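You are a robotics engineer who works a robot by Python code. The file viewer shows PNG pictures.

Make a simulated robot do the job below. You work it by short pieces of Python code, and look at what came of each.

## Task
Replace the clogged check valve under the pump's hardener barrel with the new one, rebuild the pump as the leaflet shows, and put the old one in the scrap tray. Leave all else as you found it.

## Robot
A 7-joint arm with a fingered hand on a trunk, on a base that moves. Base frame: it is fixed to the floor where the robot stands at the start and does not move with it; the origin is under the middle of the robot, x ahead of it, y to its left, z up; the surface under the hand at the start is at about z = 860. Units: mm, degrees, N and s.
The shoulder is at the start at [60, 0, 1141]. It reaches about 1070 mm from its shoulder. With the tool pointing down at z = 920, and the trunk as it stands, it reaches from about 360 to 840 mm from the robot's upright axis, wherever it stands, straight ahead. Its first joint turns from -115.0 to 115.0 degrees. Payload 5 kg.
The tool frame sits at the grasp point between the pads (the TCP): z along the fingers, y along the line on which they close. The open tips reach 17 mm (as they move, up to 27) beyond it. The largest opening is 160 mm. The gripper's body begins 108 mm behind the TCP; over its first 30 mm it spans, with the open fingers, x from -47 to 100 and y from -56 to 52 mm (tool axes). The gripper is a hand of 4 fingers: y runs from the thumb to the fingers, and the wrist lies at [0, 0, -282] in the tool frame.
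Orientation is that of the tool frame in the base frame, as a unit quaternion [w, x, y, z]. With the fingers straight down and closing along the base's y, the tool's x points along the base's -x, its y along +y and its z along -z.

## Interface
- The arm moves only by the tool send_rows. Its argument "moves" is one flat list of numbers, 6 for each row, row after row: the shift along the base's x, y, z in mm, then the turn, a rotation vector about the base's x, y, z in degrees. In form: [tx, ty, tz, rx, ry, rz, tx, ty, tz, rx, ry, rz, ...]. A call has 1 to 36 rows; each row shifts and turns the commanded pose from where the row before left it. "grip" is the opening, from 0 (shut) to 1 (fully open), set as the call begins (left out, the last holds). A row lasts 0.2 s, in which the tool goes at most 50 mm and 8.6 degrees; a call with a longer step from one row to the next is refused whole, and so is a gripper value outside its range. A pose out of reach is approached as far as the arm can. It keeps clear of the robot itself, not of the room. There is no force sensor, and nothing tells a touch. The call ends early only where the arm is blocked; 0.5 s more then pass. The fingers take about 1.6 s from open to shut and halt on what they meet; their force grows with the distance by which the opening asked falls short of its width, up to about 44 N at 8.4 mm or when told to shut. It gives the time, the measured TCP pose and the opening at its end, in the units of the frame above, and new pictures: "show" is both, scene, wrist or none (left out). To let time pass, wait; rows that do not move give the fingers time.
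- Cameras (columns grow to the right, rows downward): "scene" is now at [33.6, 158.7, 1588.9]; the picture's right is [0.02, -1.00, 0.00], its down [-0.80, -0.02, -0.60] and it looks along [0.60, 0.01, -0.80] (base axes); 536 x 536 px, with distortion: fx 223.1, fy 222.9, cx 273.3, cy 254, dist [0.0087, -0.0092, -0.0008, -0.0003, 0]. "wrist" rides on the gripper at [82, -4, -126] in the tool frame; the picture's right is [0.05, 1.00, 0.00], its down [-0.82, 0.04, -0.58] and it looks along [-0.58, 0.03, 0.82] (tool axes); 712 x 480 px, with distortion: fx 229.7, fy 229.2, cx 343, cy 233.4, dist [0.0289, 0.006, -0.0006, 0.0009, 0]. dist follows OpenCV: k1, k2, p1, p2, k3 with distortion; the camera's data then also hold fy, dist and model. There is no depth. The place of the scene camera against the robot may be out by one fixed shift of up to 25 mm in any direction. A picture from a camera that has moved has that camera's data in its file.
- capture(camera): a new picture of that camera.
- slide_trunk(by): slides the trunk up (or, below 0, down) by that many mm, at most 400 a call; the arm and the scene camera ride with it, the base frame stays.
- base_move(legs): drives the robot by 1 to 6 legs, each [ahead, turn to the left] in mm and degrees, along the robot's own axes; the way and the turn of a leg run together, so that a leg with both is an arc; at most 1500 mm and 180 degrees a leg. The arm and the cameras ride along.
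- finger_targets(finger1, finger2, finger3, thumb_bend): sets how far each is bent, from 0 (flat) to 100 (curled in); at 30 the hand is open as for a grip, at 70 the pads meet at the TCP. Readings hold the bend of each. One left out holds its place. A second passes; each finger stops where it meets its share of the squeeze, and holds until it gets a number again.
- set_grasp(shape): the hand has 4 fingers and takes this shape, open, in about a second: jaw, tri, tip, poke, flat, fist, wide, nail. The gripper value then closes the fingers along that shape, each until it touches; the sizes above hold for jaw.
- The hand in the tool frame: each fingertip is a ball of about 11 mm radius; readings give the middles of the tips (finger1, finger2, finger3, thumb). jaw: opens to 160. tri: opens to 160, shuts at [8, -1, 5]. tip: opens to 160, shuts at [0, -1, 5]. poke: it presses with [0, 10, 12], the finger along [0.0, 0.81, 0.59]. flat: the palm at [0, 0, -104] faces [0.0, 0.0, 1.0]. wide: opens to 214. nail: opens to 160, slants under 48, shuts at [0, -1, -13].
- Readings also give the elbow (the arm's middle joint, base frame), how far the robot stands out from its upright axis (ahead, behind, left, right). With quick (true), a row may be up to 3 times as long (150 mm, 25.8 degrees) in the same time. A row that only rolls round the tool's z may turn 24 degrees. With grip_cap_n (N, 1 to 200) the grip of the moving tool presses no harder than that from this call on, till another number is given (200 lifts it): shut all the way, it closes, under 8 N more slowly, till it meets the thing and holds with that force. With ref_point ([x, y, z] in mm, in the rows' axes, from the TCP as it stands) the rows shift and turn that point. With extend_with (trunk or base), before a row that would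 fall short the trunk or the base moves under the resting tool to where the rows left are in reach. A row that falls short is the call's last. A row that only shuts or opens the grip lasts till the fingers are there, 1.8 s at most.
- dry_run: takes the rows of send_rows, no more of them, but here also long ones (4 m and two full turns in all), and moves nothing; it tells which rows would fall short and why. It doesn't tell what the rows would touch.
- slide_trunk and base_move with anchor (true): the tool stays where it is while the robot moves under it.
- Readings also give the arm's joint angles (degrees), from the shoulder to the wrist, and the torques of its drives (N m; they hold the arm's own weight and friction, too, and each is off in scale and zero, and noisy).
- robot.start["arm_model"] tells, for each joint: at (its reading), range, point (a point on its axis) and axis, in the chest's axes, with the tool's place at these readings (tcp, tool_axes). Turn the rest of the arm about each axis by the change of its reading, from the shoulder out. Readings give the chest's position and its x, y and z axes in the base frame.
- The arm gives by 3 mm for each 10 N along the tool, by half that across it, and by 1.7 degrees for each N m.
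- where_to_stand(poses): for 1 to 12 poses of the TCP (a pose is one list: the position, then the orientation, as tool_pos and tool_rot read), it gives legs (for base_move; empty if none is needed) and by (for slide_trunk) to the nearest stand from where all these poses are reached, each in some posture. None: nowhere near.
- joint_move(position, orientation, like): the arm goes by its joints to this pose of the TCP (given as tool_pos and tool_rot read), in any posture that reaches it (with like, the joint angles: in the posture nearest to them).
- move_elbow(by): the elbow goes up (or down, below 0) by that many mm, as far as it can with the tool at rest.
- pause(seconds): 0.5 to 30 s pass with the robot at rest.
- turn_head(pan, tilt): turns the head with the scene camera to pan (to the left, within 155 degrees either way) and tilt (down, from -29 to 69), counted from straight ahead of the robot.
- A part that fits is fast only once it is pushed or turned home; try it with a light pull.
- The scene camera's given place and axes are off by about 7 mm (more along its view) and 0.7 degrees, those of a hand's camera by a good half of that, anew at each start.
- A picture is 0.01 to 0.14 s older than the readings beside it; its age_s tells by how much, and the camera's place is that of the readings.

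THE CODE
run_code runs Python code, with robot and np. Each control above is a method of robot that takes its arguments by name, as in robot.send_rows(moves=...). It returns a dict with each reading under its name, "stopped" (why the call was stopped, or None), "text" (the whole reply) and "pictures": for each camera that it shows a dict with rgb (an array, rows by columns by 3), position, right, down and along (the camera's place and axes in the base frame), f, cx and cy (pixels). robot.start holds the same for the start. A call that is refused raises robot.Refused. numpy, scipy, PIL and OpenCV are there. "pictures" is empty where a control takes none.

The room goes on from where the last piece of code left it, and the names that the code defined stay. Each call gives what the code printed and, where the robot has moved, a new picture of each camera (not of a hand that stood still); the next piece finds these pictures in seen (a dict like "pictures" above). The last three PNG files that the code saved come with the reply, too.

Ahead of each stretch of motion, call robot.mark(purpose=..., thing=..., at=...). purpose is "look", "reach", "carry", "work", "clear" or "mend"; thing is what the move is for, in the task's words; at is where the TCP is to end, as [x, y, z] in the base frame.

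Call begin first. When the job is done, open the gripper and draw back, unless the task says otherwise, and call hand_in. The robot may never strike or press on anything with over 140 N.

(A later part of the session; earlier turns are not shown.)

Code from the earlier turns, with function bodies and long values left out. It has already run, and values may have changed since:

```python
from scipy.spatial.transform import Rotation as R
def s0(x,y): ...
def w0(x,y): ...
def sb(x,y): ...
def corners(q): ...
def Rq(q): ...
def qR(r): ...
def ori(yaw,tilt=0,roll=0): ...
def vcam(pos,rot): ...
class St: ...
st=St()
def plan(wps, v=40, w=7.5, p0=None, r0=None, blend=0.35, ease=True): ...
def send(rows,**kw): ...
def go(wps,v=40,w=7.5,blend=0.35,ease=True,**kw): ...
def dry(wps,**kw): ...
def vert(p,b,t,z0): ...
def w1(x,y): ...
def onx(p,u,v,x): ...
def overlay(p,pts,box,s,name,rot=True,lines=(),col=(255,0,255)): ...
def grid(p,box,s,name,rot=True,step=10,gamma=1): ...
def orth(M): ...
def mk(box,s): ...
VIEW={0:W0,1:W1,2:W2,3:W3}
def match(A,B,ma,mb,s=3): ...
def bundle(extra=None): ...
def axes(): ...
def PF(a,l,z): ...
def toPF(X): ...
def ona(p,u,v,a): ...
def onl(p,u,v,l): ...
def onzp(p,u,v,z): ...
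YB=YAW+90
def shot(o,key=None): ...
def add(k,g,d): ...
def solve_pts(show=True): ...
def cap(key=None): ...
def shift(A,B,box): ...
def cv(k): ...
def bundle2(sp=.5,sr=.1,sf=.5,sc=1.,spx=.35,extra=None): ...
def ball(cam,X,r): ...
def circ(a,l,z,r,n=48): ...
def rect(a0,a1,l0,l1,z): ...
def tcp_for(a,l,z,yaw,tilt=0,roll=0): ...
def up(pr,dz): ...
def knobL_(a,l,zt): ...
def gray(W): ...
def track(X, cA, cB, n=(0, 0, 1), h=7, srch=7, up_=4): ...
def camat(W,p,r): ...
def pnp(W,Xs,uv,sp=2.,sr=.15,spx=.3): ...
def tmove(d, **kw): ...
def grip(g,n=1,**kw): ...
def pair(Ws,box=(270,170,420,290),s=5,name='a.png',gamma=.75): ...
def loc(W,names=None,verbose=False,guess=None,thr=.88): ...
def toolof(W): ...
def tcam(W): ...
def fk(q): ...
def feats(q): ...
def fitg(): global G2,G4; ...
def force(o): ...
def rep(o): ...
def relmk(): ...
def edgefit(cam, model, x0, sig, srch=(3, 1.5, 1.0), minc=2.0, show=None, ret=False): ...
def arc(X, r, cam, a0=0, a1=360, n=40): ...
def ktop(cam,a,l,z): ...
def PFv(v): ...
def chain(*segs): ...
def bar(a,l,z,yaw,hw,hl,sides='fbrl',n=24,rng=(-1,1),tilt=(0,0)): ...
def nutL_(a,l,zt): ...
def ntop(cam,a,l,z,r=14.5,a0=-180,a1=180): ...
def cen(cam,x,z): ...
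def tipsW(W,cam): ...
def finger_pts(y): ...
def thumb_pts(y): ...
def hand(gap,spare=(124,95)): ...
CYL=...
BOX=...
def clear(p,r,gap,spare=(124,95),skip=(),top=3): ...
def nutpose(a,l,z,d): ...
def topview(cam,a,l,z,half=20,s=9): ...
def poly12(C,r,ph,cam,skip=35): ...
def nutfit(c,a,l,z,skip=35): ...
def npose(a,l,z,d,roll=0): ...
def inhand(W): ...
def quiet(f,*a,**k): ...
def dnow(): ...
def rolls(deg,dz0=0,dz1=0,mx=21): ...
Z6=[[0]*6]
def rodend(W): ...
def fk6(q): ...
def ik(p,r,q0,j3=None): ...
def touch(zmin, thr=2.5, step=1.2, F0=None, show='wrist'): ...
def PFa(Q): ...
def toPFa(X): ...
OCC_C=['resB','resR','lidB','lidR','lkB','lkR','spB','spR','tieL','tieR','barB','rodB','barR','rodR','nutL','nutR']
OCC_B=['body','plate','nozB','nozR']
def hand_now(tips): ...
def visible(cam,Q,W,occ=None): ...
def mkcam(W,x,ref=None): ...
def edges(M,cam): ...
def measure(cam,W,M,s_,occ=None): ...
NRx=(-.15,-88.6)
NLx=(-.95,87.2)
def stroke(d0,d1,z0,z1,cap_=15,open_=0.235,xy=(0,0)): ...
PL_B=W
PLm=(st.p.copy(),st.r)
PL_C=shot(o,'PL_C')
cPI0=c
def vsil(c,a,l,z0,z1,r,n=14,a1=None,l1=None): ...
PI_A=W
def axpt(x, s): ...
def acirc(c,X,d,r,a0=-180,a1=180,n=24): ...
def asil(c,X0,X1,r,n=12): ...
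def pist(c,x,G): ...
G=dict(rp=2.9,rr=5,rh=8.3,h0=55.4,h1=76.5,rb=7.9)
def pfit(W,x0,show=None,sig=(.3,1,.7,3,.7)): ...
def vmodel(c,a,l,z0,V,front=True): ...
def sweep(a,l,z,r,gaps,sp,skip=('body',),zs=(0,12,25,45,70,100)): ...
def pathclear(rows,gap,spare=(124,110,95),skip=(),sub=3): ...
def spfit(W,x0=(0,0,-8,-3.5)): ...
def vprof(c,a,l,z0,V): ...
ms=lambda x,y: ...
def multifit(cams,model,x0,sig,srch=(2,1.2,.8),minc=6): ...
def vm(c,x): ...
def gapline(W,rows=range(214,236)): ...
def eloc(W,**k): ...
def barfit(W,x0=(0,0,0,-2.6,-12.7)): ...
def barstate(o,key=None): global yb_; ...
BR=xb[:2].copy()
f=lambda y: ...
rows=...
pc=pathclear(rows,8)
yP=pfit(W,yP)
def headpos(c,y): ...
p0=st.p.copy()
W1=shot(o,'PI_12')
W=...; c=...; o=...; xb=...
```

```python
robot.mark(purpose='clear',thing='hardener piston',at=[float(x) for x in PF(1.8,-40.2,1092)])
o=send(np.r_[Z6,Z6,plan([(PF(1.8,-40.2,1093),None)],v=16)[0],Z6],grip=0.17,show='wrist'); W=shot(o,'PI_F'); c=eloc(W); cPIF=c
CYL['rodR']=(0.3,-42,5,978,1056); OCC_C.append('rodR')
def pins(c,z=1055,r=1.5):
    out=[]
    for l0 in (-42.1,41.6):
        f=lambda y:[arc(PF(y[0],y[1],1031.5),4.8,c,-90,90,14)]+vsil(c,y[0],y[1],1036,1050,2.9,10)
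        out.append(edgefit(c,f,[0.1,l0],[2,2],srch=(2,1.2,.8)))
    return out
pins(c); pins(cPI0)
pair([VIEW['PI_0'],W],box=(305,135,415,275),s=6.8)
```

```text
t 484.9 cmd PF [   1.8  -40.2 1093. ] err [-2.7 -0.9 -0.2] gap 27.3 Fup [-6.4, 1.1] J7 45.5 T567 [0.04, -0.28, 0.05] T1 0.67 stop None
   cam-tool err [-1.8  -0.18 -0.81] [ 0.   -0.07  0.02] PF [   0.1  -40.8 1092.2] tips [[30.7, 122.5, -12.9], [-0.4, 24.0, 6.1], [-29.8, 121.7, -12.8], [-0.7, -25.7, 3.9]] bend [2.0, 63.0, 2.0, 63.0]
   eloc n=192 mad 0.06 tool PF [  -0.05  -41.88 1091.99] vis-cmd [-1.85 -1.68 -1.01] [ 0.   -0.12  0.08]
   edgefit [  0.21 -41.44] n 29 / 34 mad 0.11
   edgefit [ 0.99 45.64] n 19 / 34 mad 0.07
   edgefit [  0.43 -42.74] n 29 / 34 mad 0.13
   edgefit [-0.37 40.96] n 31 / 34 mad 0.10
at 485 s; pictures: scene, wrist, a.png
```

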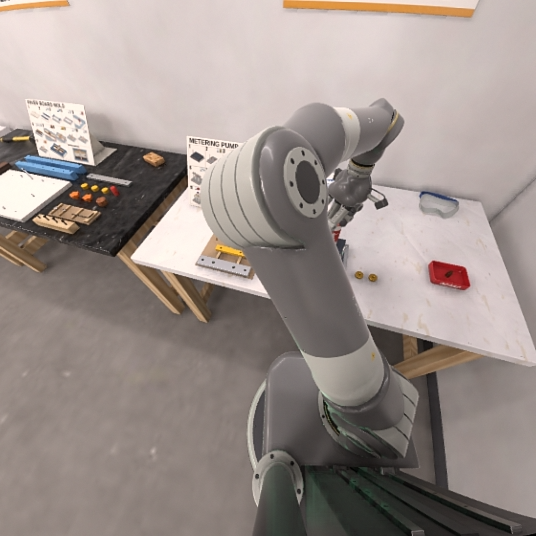

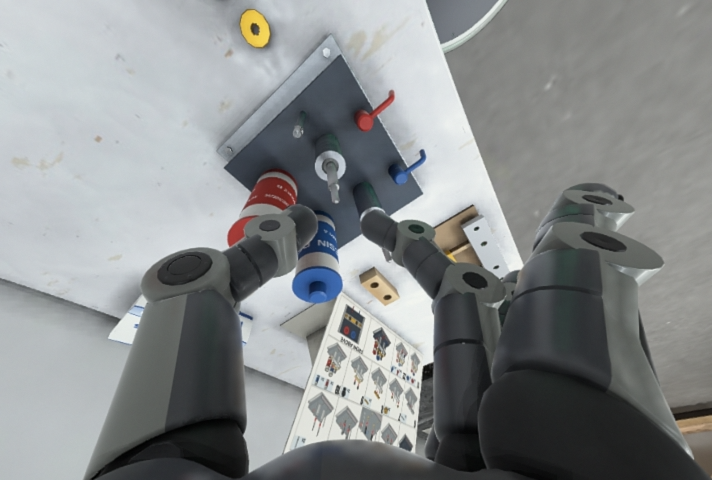

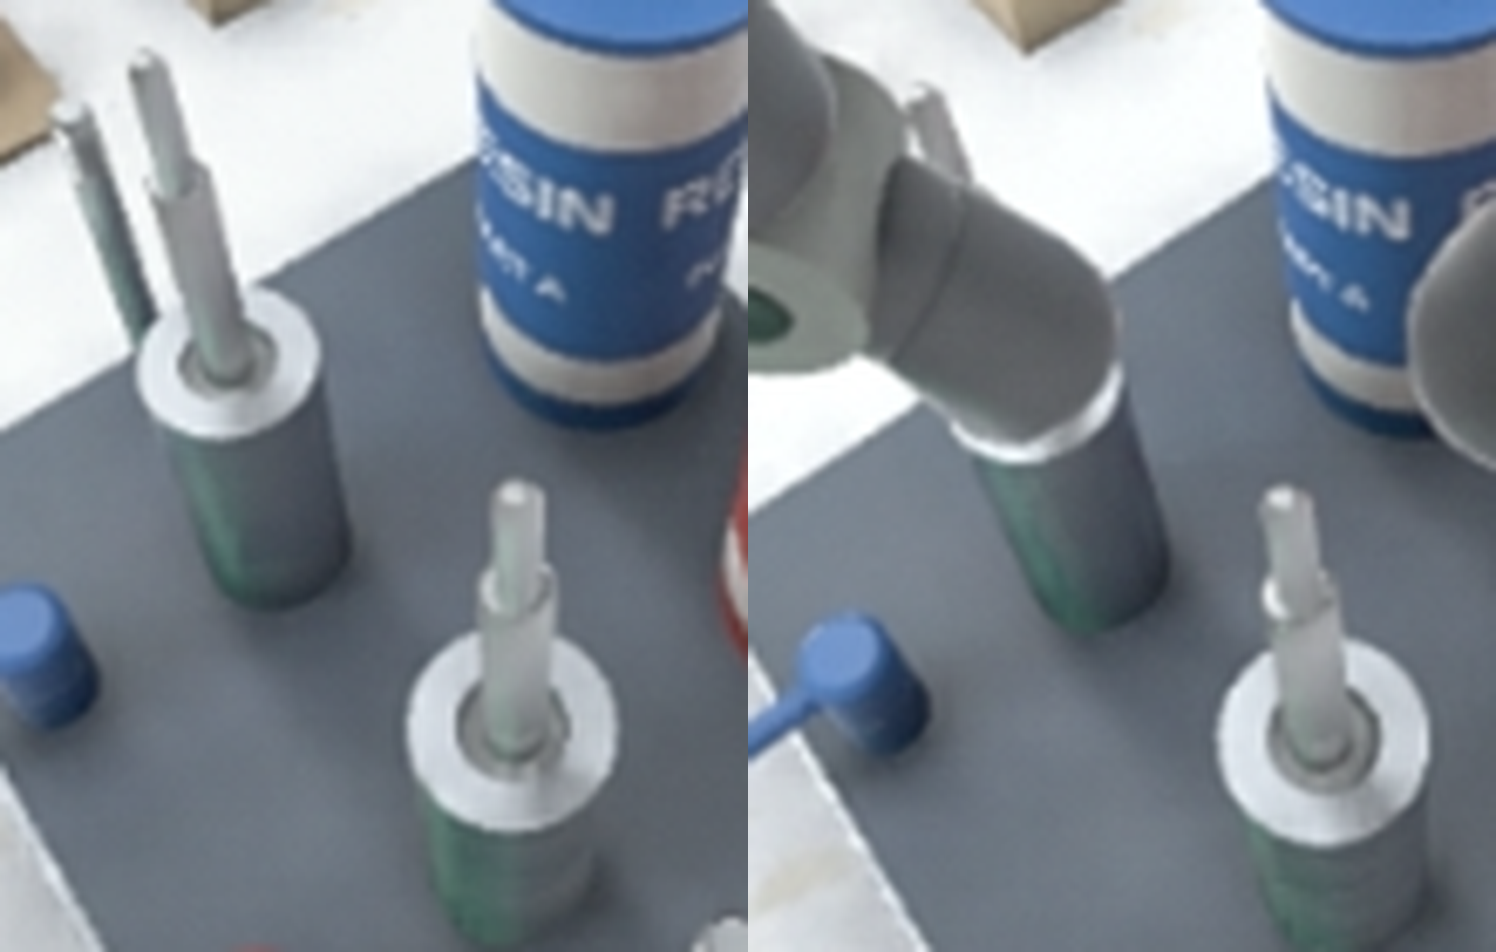

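```python
robot.mark(purpose='reach',thing='top plate',at=[float(x) for x in PF(-117,330.3,884)])
o=robot.set_grasp(shape='jaw'); rep(o); W=cap('PI_G'); c=eloc(W); cPIG=c; PINS=pins(c)
rPL=PLm[1]
rows=chain(([(PF(-30,70,1098),ori(YB-28,0,3.5)),(PF(-115,315,975),rPL),(PF(-117,330.3,940),None),(PF(-117,330.3,912),None)],dict(v=38,w=8)))
pc=pathclear(rows,100,spare=(None,)); print(pc,len(rows))
o=send(np.r_[rows,Z6,Z6],grip=0.32,show='wrist'); W=shot(o,'PL_3')
pair([PL_C,W],box=(200,20,480,360),s=2.7)
```

```text
t 485.8 cmd PF [   1.8  -40.2 1093. ] err [-2.8 -0.8 -0.5] gap 160.0 Fup [-6.6, 0.9] J7 45.5 T567 [0.02, -0.15, 0.05] T1 0.33 stop None
   cap err [-1.84 -0.14 -1.  ] [ 0.02 -0.06  0.03] PF [   0.1  -40.8 1092. ] age 0.128 tips None
   eloc n=247 mad 0.06 tool PF [  -0.17  -41.78 1092.17] vis-cmd [-1.97 -1.58 -0.83] [ 0.02 -0.09  0.06]
   edgefit [  0.22 -41.26] n 33 / 34 mad 0.10
   edgefit [-0.52 40.53] n 29 / 34 mad 0.09
[(12.0, 'yoke', 'th_0', 13), (24.3, 'rodB', 'th_0', 4), (38.1, 'rodR', 'th_0', 1), (49.1, 'tieL', 'th_0', 5)] 14
t 489.2 cmd PF [-117.   330.3  912. ] err [-2.  -1.5 -1.4] gap 52.9 Fup [-3.5, 3.6] J7 38.4 T567 [0.0, 0.06, -0.08] T1 0.1 stop None
   cam-tool err [-1.42 -0.57 -3.07] [-0.1   0.09 -0.14] PF [-118.2  329.4  908.9] tips [[31.7, 36.8, 6.5], [0.4, 36.3, 5.8], [-29.8, 36.7, 5.6], [-0.4, -38.7, 4.2]] bend [57.0, 58.0, 57.0, 57.0]
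at 489 s; pictures: scene, wrist, a.png
```

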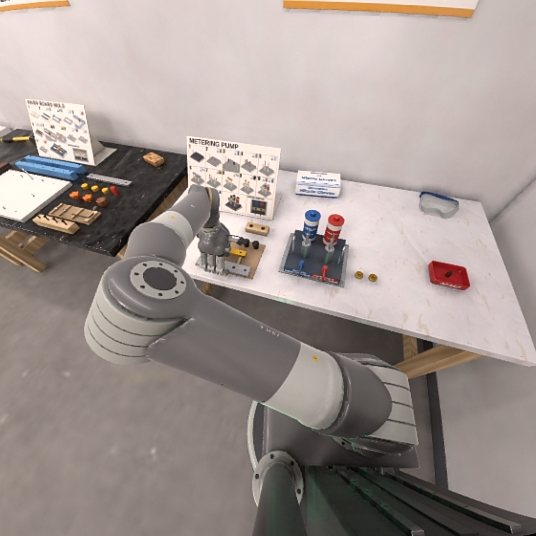

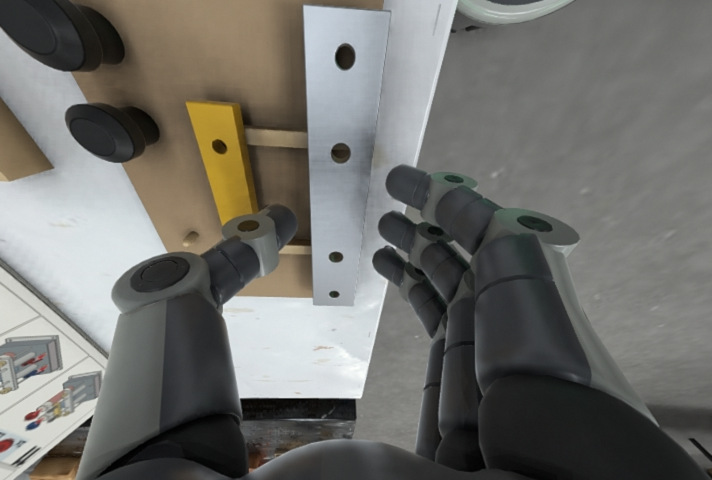

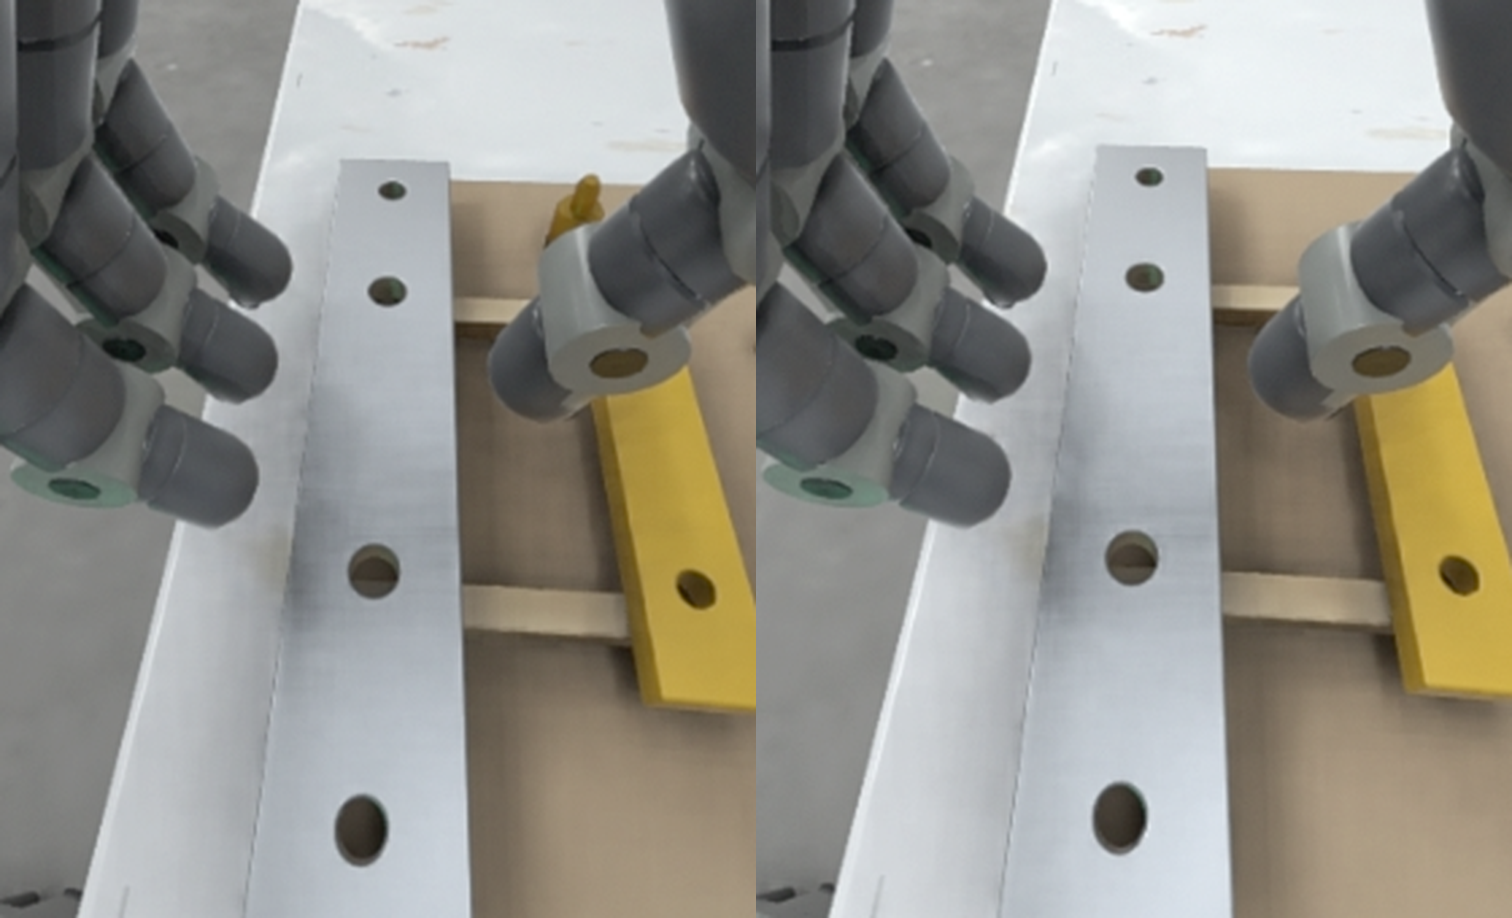

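```python
print(st.last['joint angles'],st.last['elbow'])
PG=dict(h1=42.,h2=88.,r1=6.2,r2=5.2,hw=20.,hl=104.5)
def barpts(y,u,v):  # y: centre of top face in the tool frame + rotvec (deg)
    return np.array(y[:3])+R.from_rotvec(np.radians(y[3:6])).apply(np.c_[u,v,0*np.array(u)])
def platem(y,g=PG,free=False):
    t=np.linspace(0,2*np.pi,20); L=[]
    for u0,r_ in ((g['h1'],g['r1']),(-g['h1'],g['r1']),(g['h2'],g['r2']),(-g['h2'],g['r2'])): L.append(barpts(y,u0+r_*np.cos(t),r_*np.sin(t)))
    for u in (np.linspace(45,100,10),np.linspace(-100,-50,10)):
        for s in (1,-1): L.append(barpts(y,u,s*g['hw']+0*u))
    v=np.linspace(-17,17,8); L.append(barpts(y,-g['hl']+0*v,v))
    return L
def platefit(W,y0,sig=(3,3,3,1.5,1.5,1.5),srch=(3,2,1.2,.8),show=None):
    tc=tcam(W); y=edgefit(tc,platem,y0,sig,srch=srch)
    if show: overlay(tc,[],(230,0,480,350),3,show,lines=platem(y))
    return y
# geometry from three views
tcs=[tcam(w) for w in (PL_B,VIEW['PL_2'])]
f=lambda c,x:platem(x[:6],dict(h1=x[6],h2=x[7],r1=x[8],r2=x[9],hw=x[10],hl=x[11]))
xg=multifit(tcs,f,[0.4,0,-5.5,0,0,0,42,88,6.2,5.2,20,104.5],[2,2,.3,1,1,1,1,.3,.5,.5,.5,1],srch=(3,2,1.2,.8))
PG.update(h1=xg[6],h2=xg[7],r1=xg[8],r2=xg[9],hw=xg[10],hl=xg[11])
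yPB=platefit(PL_B,xg[:6]); yPC=platefit(PL_C,xg[:6]+[0,0,31,0,0,0]); yP3=platefit(VIEW['PL_3'],xg[:6]+[-2,0,26,0,0,0],show='a.png')
```

```text
[-82.6, 56.3, -63.5, 96.2, -103.2, -76.3, 38.4] [137.8, 323.8, 1341.6]
multifit [  0.2   -0.84  -5.38   0.92   0.03   0.08  41.98  87.8    6.1    5.06  19.47 104.7 ] mad 0.18
   edgefit [ 0.2  -0.85 -5.41  0.73  0.01  0.04] n 124 / 128 mad 0.19
   edgefit [ 0.14 -0.84 25.09  1.28  0.03  0.06] n 121 / 128 mad 0.11
   edgefit [-1.7  -1.12 20.77  0.91 -0.15 -0.02] n 125 / 128 mad 0.14
at 489 s; pictures: a.png
```

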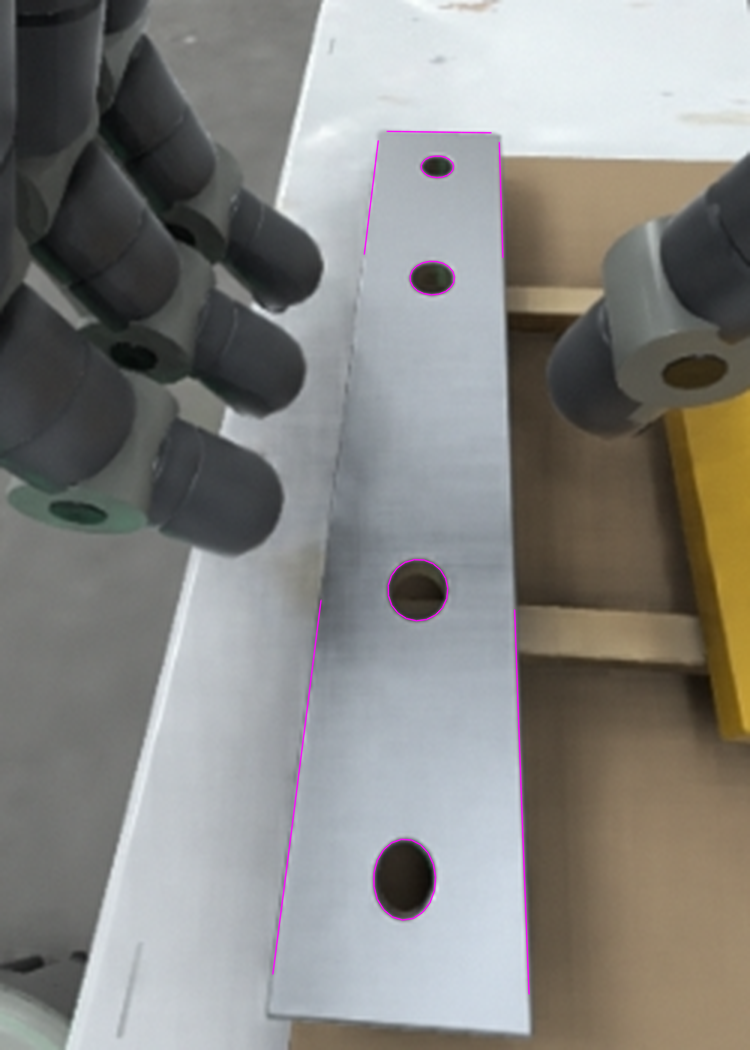

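```python
p0=st.p.copy(); v=st.r.apply([-1.8,-.3,25.0])
rows=plan([(p0+[v[0],v[1],-9],None),(p0+v,None)],v=8)[0]
o=send(np.r_[rows,Z6],show='wrist'); W=shot(o,'PL_4'); y=platefit(W,yP3-[-1.8,-.3,25,0,0,0])
if abs(y[0])<1.5 and abs(y[1]+.85)<1.5 and abs(y[2]+4.3)<1.5:
    rows=np.array(Z6*3,float); v=st.r.apply([y[0],y[1]+.85,0]); rows[0,:3]=v
    o=send(rows,grip=0,grip_cap_n=25); o=send(Z6*2,show='wrist'); PL_D=shot(o,'PL_D'); yPD=platefit(PL_D,y,show='a.png')
```

```text
t 490.8 cmd PF [-116.7  332.1  887. ] err [-3.2 -0.8 -1. ] gap 52.9 Fup [-4.2, 2.4] J7 36.8 T567 [0.01, 0.05, -0.04] T1 0.1 stop None
   cam-tool err [-2.94 -1.86 -2.76] [-0.08  0.19 -0.03] PF [-119.1  329.6  884.2] tips [[31.7, 36.8, 6.5], [0.4, 36.3, 5.8], [-29.8, 36.7, 5.6], [-0.4, -38.7, 4.2]] bend [57.0, 58.0, 57.0, 57.0]
   edgefit [ 0.24 -0.88 -3.61  0.52 -0.16  0.01] n 121 / 128 mad 0.17
t 492.5 cmd PF [-116.7  331.9  887. ] err [-2.8 -0.5 -1.1] gap 36.8 Fup [-5.0, 1.5] J7 36.8 T567 [-0.16, -0.18, 0.05] T1 0.24 stop None
t 493.0 cmd PF [-116.7  331.9  887. ] err [-3.  -0.5 -1.1] gap 36.4 Fup [-2.8, 1.0] J7 36.9 T567 [-0.08, -0.08, 0.01] T1 0.41 stop None
   cam-tool err [-2.8  -1.45 -2.86] [-0.14  0.23 -0.03] PF [-119.   329.8  884.1] tips [[29.9, 26.7, 5.4], [0.0, 27.1, 6.1], [-30.1, 26.4, 5.7], [-0.5, -30.5, 3.6]] bend [62.0, 62.0, 62.0, 60.0]
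   edgefit [ 0.01 -0.94 -4.12  1.47 -0.15  0.04] n 125 / 128 mad 0.13
at 493 s; pictures: scene, wrist, a.png
```

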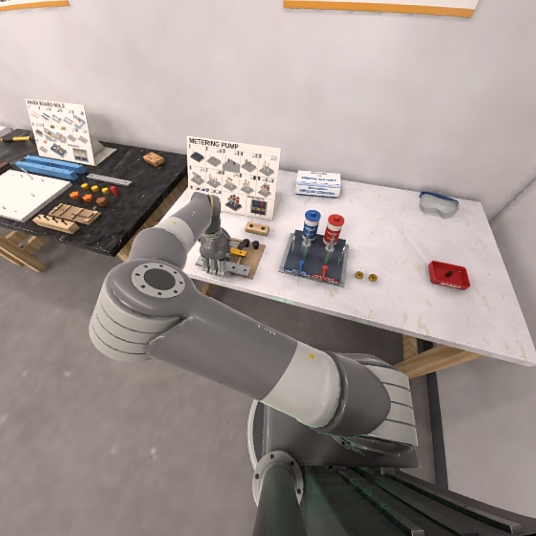

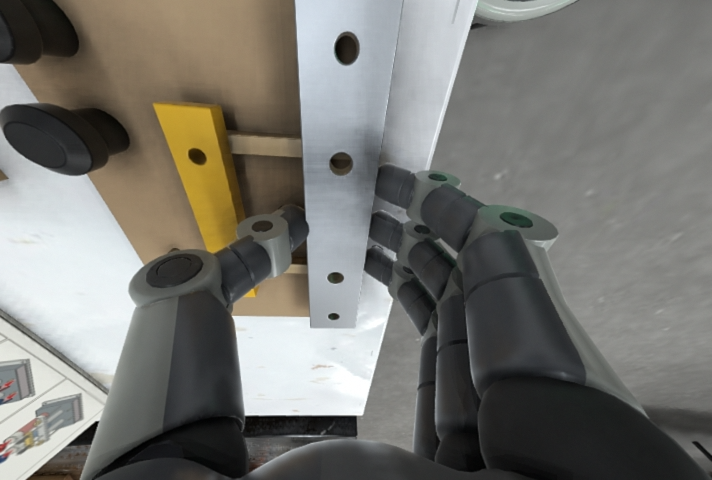

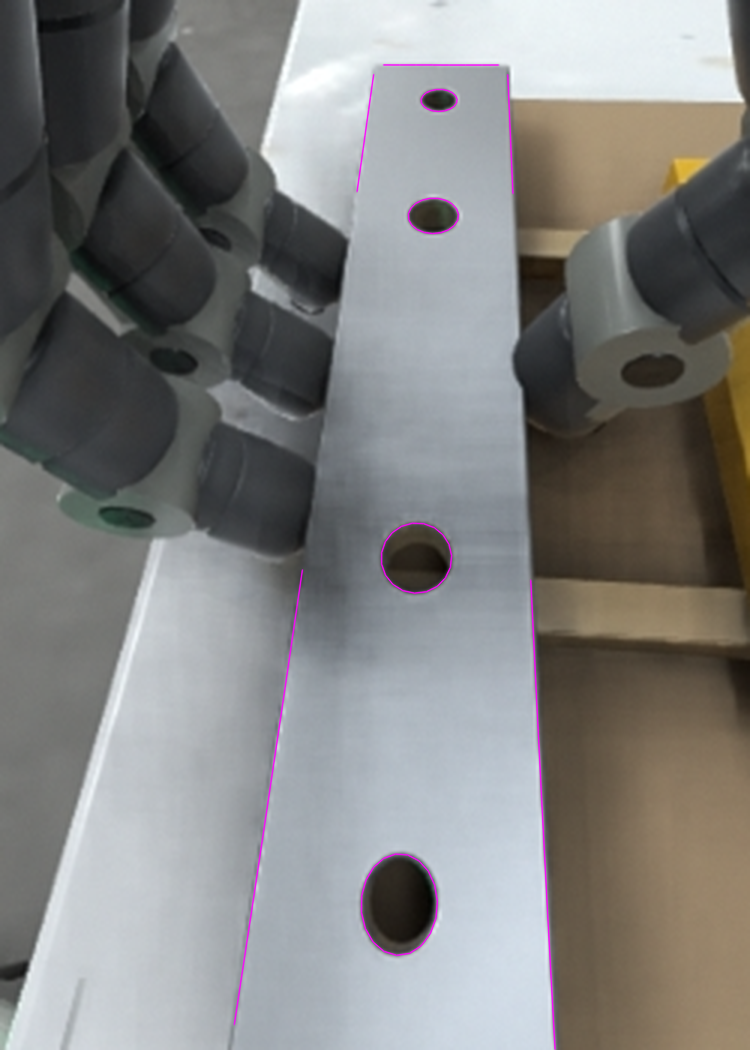

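```python
robot.mark(purpose='carry',thing='top plate',at=[float(x) for x in PF(1.5,1,984)])
BOX.pop('plate'); p0=st.p.copy()
rows=chain(([(p0+[0,0,14],None)],dict(v=7,ease=False)),([(PF(-117,315,975),None),(PF(-75,70,1092),None),(PF(1.2,1,1092),None),(PF(1.2,1,1070),None)],dict(v=30)))
pc=pathclear(rows,38,spare=(None,)); print(pc,len(rows))
o=send(np.r_[rows,Z6,Z6],show='wrist'); W=shot(o,'PL_5')
def plstate(W,y0,show=None):
    y=platefit(W,y0,srch=(2,1.2,.8))
    p,r=toolof(W); C=toPF(p+r.apply(y[:3])); BOX['plate']=(C[0]-22,C[0]+22,C[1]-107,C[1]+107,C[2]-11,C[2]+1)
    if 'plate' not in OCC_B: OCC_B.append('plate')
    c=eloc(W,show=show)
    H=[toPF(c['tp']+c['tr'].apply(barpts(y,[u],[0])[0]+R.from_rotvec(np.radians(y[3:6])).apply([0,0,10]))).round(2) for u in (PG['h2'],PG['h1'],-PG['h1'],-PG['h2'])]
    print('holes (underside) R tie, R rod, L rod, L tie',H); return y,c,np.array(H)
yPD,c,H=plstate(W,yPD,'b.png')
```

```text
[(10.5, 'st2', 'f3_0', 0), (17.6, 'yoke', 'th_0', 1), (18.5, 'rodB', 'f3_0', 18), (73.2, 'tieL', 'th_0', 12)] 19
t 497.3 cmd PF [   1.2    1.  1070. ] err [-1.8 -1.2  0.4] gap 35.9 Fup [-12.0, 0.0] J7 9.0 T567 [-0.2, 0.07, 0.01] T1 -0.12 stop None
   cam-tool err [-2.34 -0.81 -0.31] [-0.02  0.25 -0.02] PF [  -0.9   -0.4 1069.7] tips [[29.9, 26.7, 5.4], [0.0, 27.1, 6.1], [-30.1, 26.4, 5.7], [-0.5, -30.5, 3.6]] bend [62.0, 62.0, 62.0, 61.0]
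   edgefit [-0.04 -0.84 -3.86  0.9  -0.45 -0.05] n 112 / 128 mad 0.17
   eloc n=177 mad 0.14 tool PF [  -1.29   -1.2  1069.4 ] vis-cmd [-2.49 -2.2  -0.6 ] [-0.02  0.3   0.05]
holes (underside) R tie, R rod, L rod, L tie [array([   0.29,  -88.89, 1062.72]), array([  -0.03,  -43.07, 1063.  ]), array([  -0.62,   40.89, 1063.53]), array([  -0.94,   86.7 , 1063.81])]
at 497 s; pictures: scene, wrist, b.png
```

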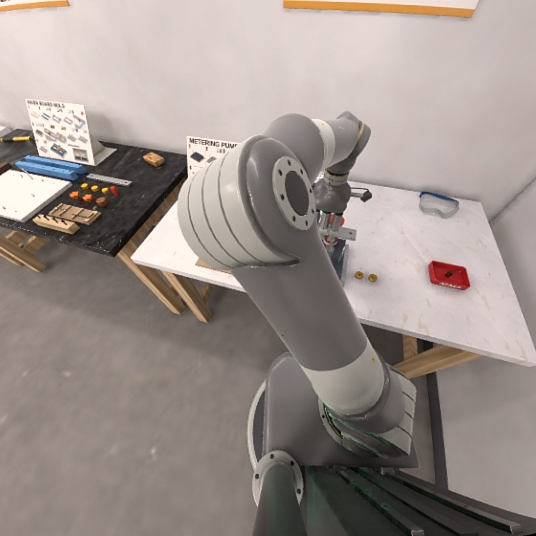

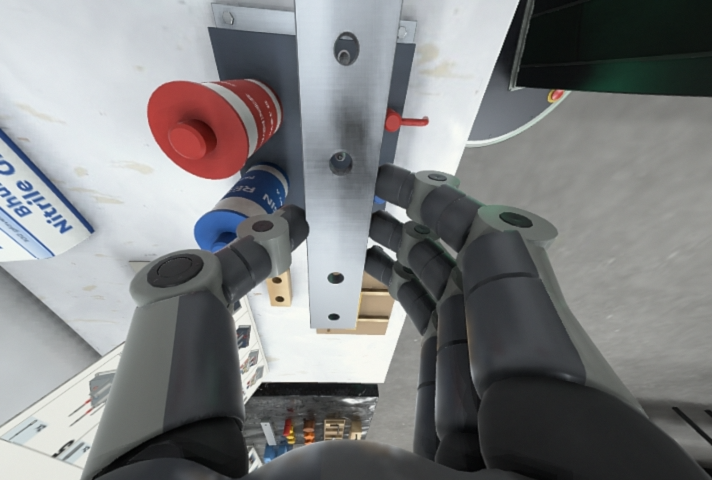

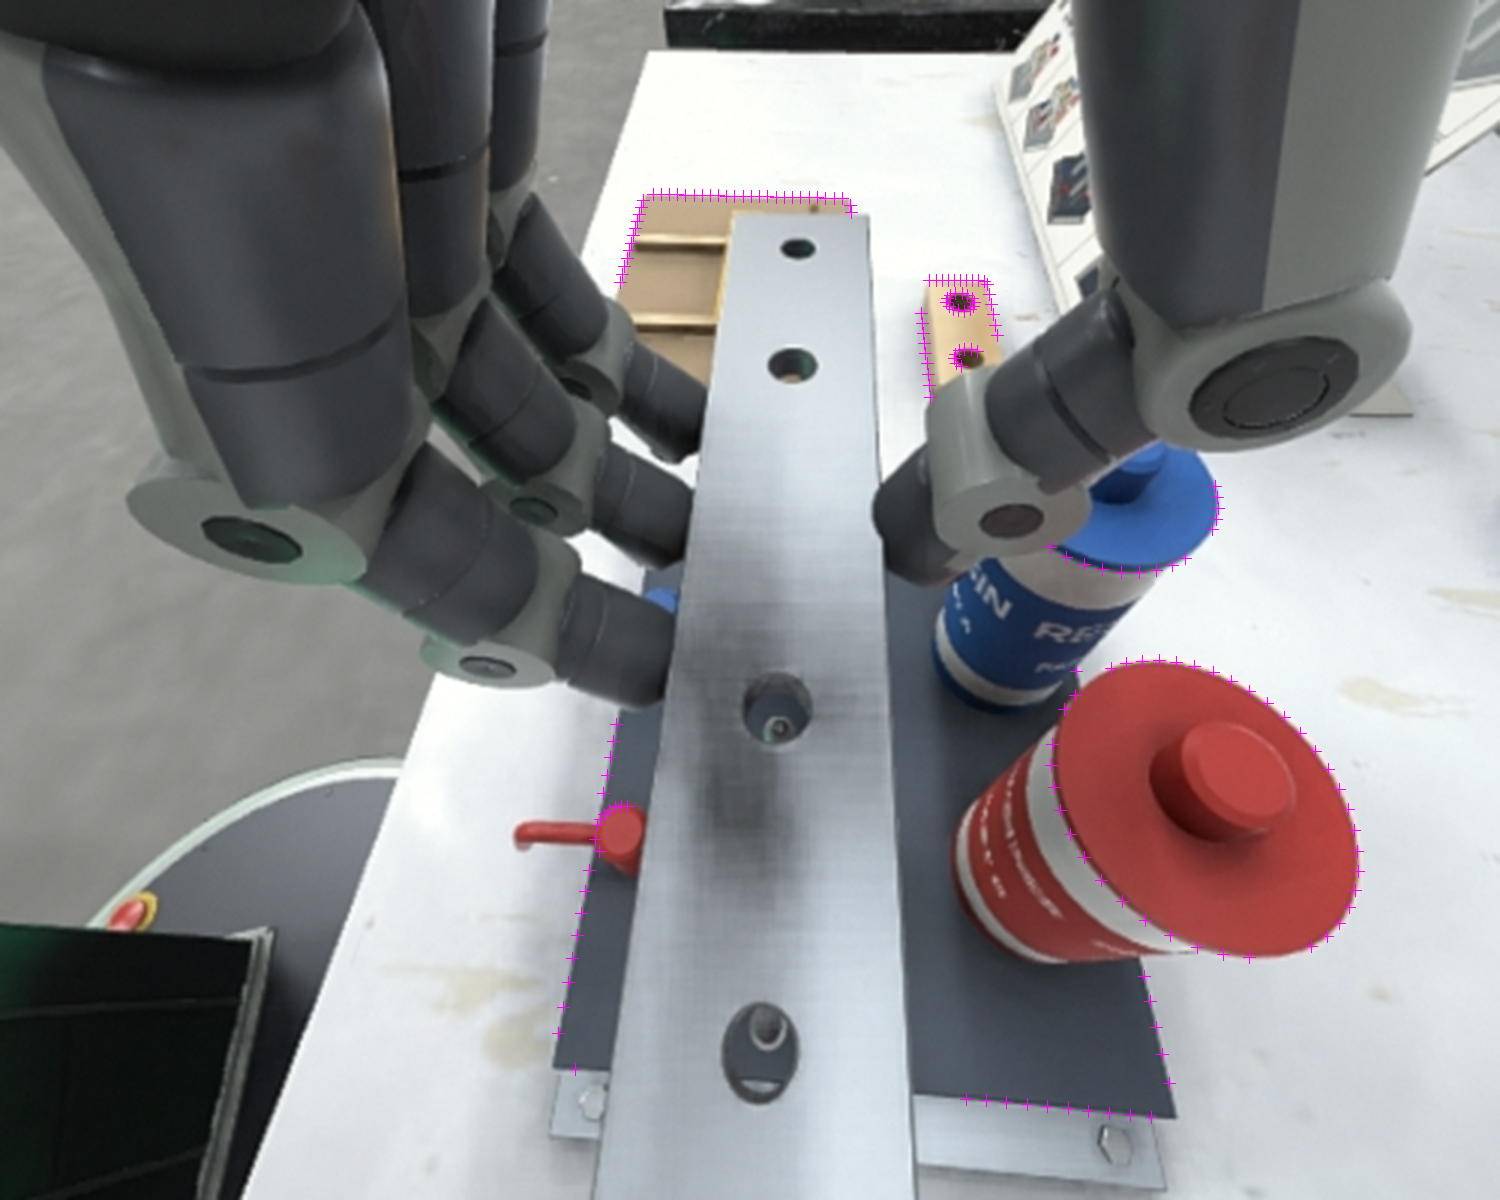

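```python
p0=st.p.copy()
o=send(np.r_[plan([(p0+PFv([0,.7,-6]),None),(p0+PFv([0,.7,-28.5]),None)],v=5)[0],Z6],show='wrist'); W=shot(o,'PL_6')
yPD,c,H=plstate(W,yPD)
pair([W],box=(300,140,380,310),s=6)
f=lambda y:vsil(c,y[0],y[1],1047,1051,2.9,6)+[arc(PF(y[0],y[1],1055.5),1.3,c,-180,180,12)]
for q in PINS: edgefit(c,f,q,[2,2],srch=(2,1.2,.8))
```

```text
t 499.1 cmd PF [   1.2    1.7 1041.5] err [-3.  -0.6  0.3] gap 36.5 Fup [-6.6, -0.1] J7 5.9 T567 [-0.02, 0.09, -0.03] T1 0.57 stop None
   cam-tool err [-2.77 -2.   -0.37] [-0.07  0.28 -0.09] PF [  -1.    -0.9 1041.1] tips [[29.9, 26.7, 5.4], [0.0, 27.1, 6.1], [-30.1, 26.4, 5.7], [-0.4, -31.2, 4.1]] bend [62.0, 62.0, 62.0, 60.0]
   edgefit [-0.14 -1.08 -4.11  0.17  0.01 -0.3 ] n 117 / 128 mad 0.20
   eloc n=186 mad 0.13 tool PF [  -1.11   -0.66 1041.11] vis-cmd [-2.31 -2.36 -0.39] [-0.06  0.21 -0.01]
holes (underside) R tie, R rod, L rod, L tie [array([   0.89,  -88.33, 1035.4 ]), array([   0.41,  -42.52, 1035.31]), array([  -0.46,   41.44, 1035.13]), array([  -0.93,   87.26, 1035.04])]
   edgefit [  0.26 -41.32] n 19 / 24 mad 0.20
   edgefit [-0.04 39.51] n 14 / 24 mad 0.05
at 499 s; pictures: scene, wrist, a.png
```

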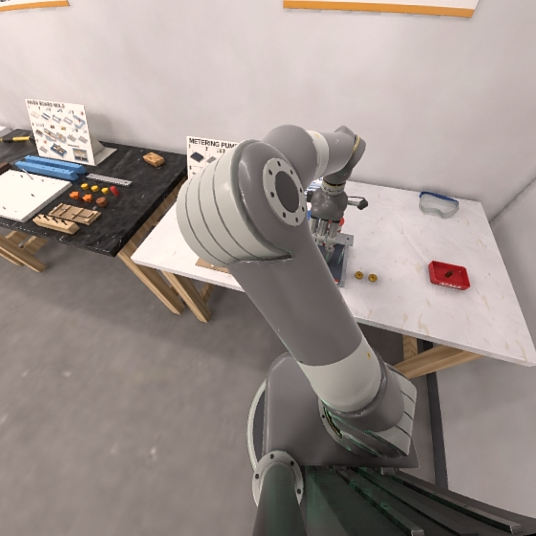

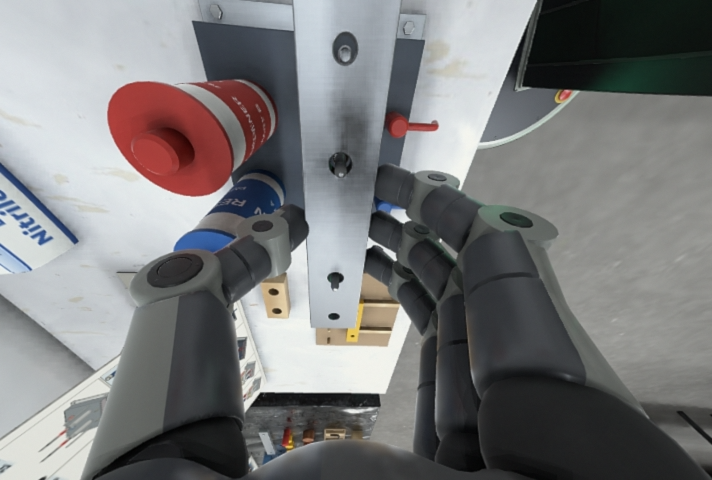

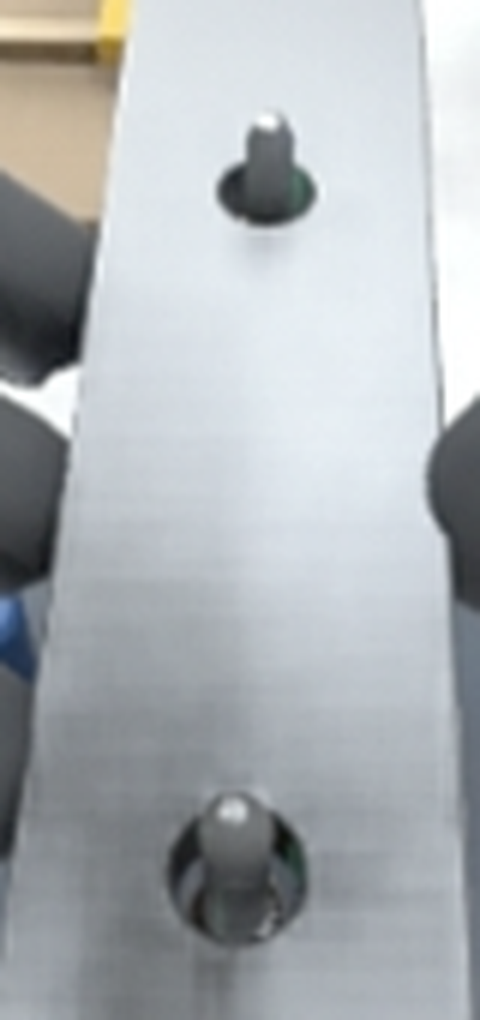

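```python
p0=st.p.copy(); r1=R.from_euler('z',-0.3,degrees=True)*st.r
o=send(np.r_[plan([(p0+PFv([-.1,0,-9]),r1)],v=2.3,ease=False)[0],Z6],show='wrist'); W1=shot(o,'PL_7'); F1=force(o)
yPD,c,H=plstate(W1,yPD)
if H[:,2].max()<1028:
    o=send(np.r_[plan([(p0+PFv([-.45,-.15,-26.5]),None)],v=4.5)[0],Z6],show='wrist'); W=shot(o,'PL_8'); yPD,c,H=plstate(W,yPD)
else: W=W1
pair([VIEW['PL_6'],W1,W],box=(315,20,375,320),s=4)
```

```text
t 500.1 cmd PF [   1.1    1.7 1032.5] err [-2.6 -0.8  0.1] gap 36.5 Fup [-7.2, -0.8] J7 4.9 T567 [-0.11, -0.02, 0.09] T1 0.26 stop None
   cam-tool err [-2.27 -1.09  0.4 ] [0.03 0.14 0.28] PF [  -0.8    0.1 1032.9] tips [[29.9, 26.7, 5.4], [0.0, 27.1, 6.1], [-30.1, 26.4, 5.7], [-0.4, -31.2, 4.1]] bend [62.0, 62.0, 62.0, 60.0]
   edgefit [-0.17 -1.05 -4.15  0.19  0.04 -0.34] n 117 / 128 mad 0.17
   eloc n=184 mad 0.14 tool PF [  -1.2    -0.87 1032.2 ] vis-cmd [-2.3  -2.57 -0.3 ] [-0.1   0.16  0.35]
holes (underside) R tie, R rod, L rod, L tie [array([   0.93,  -88.5 , 1026.62]), array([   0.38,  -42.69, 1026.48]), array([  -0.63,   41.27, 1026.22]), array([  -1.18,   87.09, 1026.08])]
t 501.4 cmd PF [   0.8    1.6 1015. ] err [-1.2 -0.7  0.9] gap 36.5 Fup [-8.2, -0.0] J7 3.0 T567 [-0.11, 0.03, -0.02] T1 0.0 stop None
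   cam-tool err [-2.34 -0.99 -0.85] [-0.13  0.25  0.28] PF [  -1.3    0.  1014.1] tips [[29.9, 26.7, 5.4], [0.0, 27.1, 6.1], [-30.1, 26.4, 5.7], [-0.4, -31.2, 4.1]] bend [62.0, 62.0, 62.0, 60.0]
   edgefit [-0.11 -1.08 -4.09 -0.25  0.01 -0.31] n 102 / 128 mad 0.12
   eloc n=186 mad 0.14 tool PF [  -0.84   -0.14 1015.12] vis-cmd [-1.59 -1.69  0.12] [-0.03  0.19  0.32]
holes (underside) R tie, R rod, L rod, L tie [array([   1.15,  -87.82, 1009.34]), array([   0.64,  -42.01, 1009.27]), array([  -0.28,   41.95, 1009.14]), array([  -0.78,   87.77, 1009.07])]
at 501 s; pictures: scene, wrist, a.png
```

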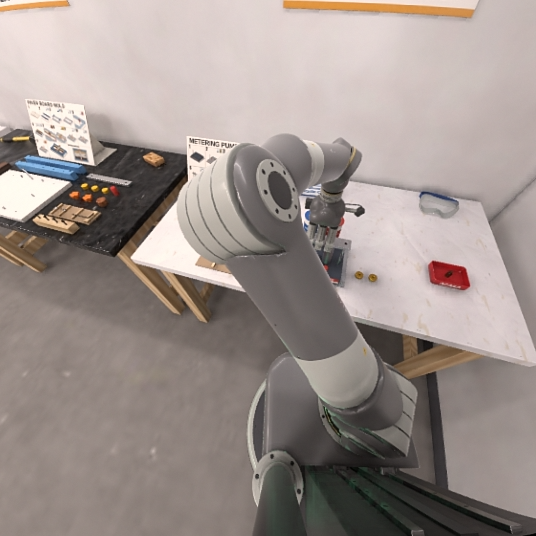

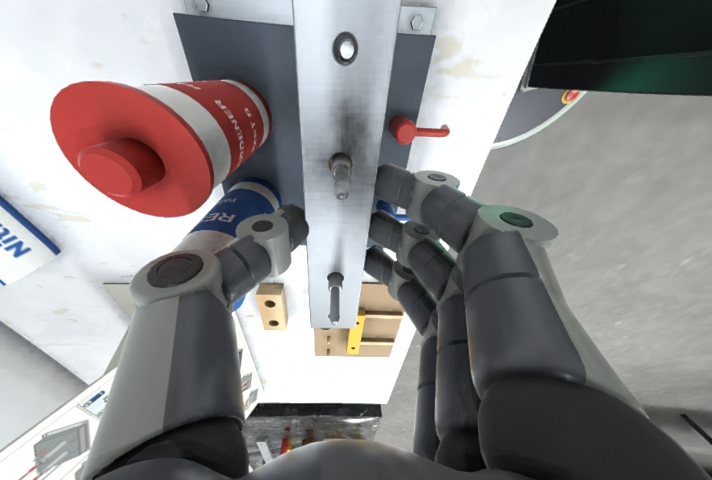

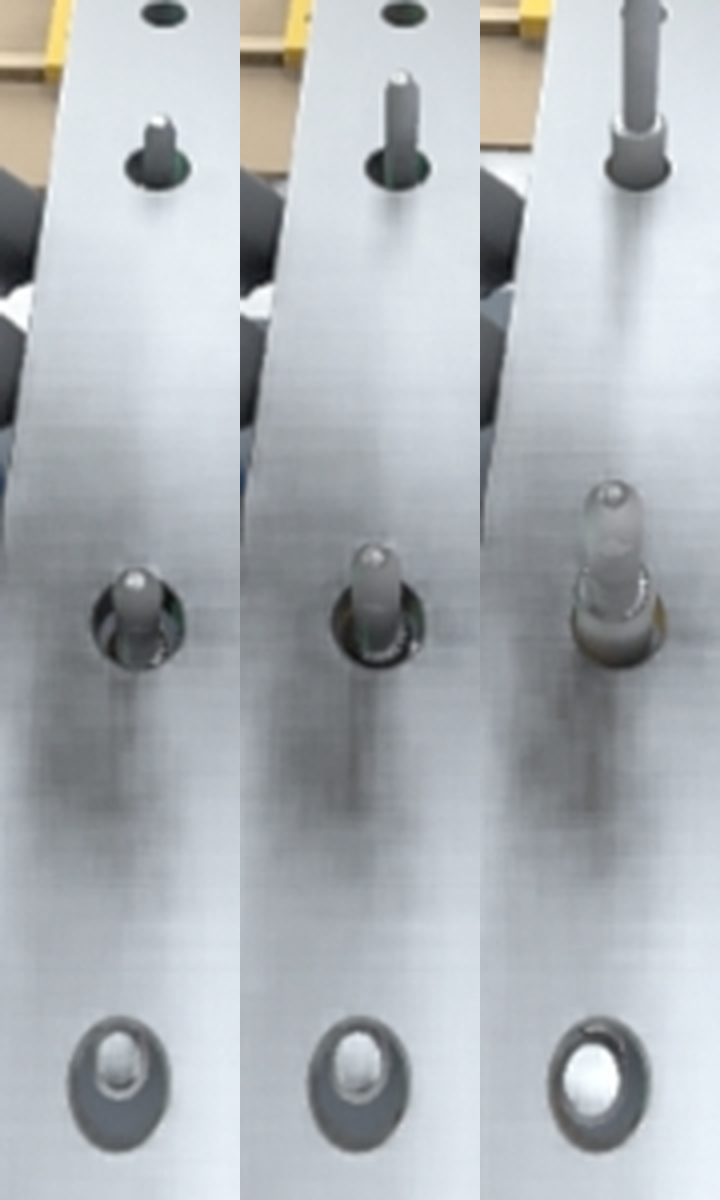

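```python
p0=st.p.copy(); r1=R.from_euler('z',-0.35,degrees=True)*st.r
o=send(np.r_[plan([(p0+PFv([-.65,-.65,-2.2]),r1)],v=1.5,ease=False)[0],Z6],show='wrist'); W1=shot(o,'PL_9'); yPD,c,H=plstate(W1,yPD)
e=[H[0,:2]-NRx[:2],H[3,:2]-NLx[:2]]; print('off',np.round(e,2))
W=W1
if max(np.hypot(*e[0]),np.hypot(*e[1]))<1.15:
    m_=-(e[0]+e[1])/2*.6; p0=st.p.copy()
    o=send(np.r_[plan([(p0+PFv([*m_,-1.5]),None),(p0+PFv([*m_,-8]),None)],v=2.2,ease=False)[0],Z6],show='wrist'); W=shot(o,'PL_10'); yPD,c,H=plstate(W,yPD)
pair([VIEW['PL_8'],W1,W],box=(315,20,375,330),s=4)
```

```text
t 502.1 cmd PF [   0.1    0.9 1012.8] err [-2.6 -1.  -0.2] gap 36.5 Fup [-8.7, 0.3] J7 3.1 T567 [-0.2, 0.01, -0.02] T1 0.3 stop None
   cam-tool err [-1.72  0.47  0.34] [-0.02  0.13  0.09] PF [  -1.7    0.9 1013.1] tips [[29.9, 26.7, 5.4], [0.0, 27.1, 6.1], [-30.1, 26.4, 5.7], [-0.4, -31.2, 4.1]] bend [62.0, 62.0, 62.0, 60.0]
   edgefit [-0.11 -1.12 -4.08  0.05 -0.02 -0.28] n 101 / 128 mad 0.16
   eloc n=188 mad 0.14 tool PF [  -2.25   -0.95 1012.84] vis-cmd [-2.35 -1.85  0.04] [-0.08  0.19  0.15]
holes (underside) R tie, R rod, L rod, L tie [array([  -1.02,  -88.65, 1007.06]), array([  -1.09,  -42.83, 1006.98]), array([  -1.2 ,   41.13, 1006.84]), array([  -1.26,   86.95, 1006.76])]
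off [[-0.87 -0.05]
 [-0.31 -0.25]]
t 503.2 cmd PF [   0.5    1.  1004.8] err [-1.7 -0.3  0.6] gap 36.5 Fup [-8.2, 0.3] J7 2.4 T567 [-0.09, 0.05, -0.05] T1 0.34 stop None
   cam-tool err [-1.71 -0.49 -0.87] [-0.08  0.17  0.04] PF [  -1.1    0.1 1003.9] tips [[29.9, 26.7, 5.4], [0.0, 27.1, 6.1], [-30.1, 26.4, 5.7], [-0.4, -31.2, 4.1]] bend [62.0, 62.0, 62.0, 60.0]
   edgefit [-0.11 -1.08 -4.06  0.18 -0.04 -0.32] n 100 / 128 mad 0.14
   eloc n=191 mad 0.14 tool PF [  -1.4    -0.71 1005.1 ] vis-cmd [-1.85 -1.7   0.3 ] [-0.09  0.18  0.15]
holes (underside) R tie, R rod, L rod, L tie [array([ -0.12, -88.41, 999.31]), array([ -0.21, -42.59, 999.23]), array([ -0.38,  41.37, 999.08]), array([ -0.47,  87.19, 999.  ])]
at 503 s; pictures: scene, wrist, a.png
```

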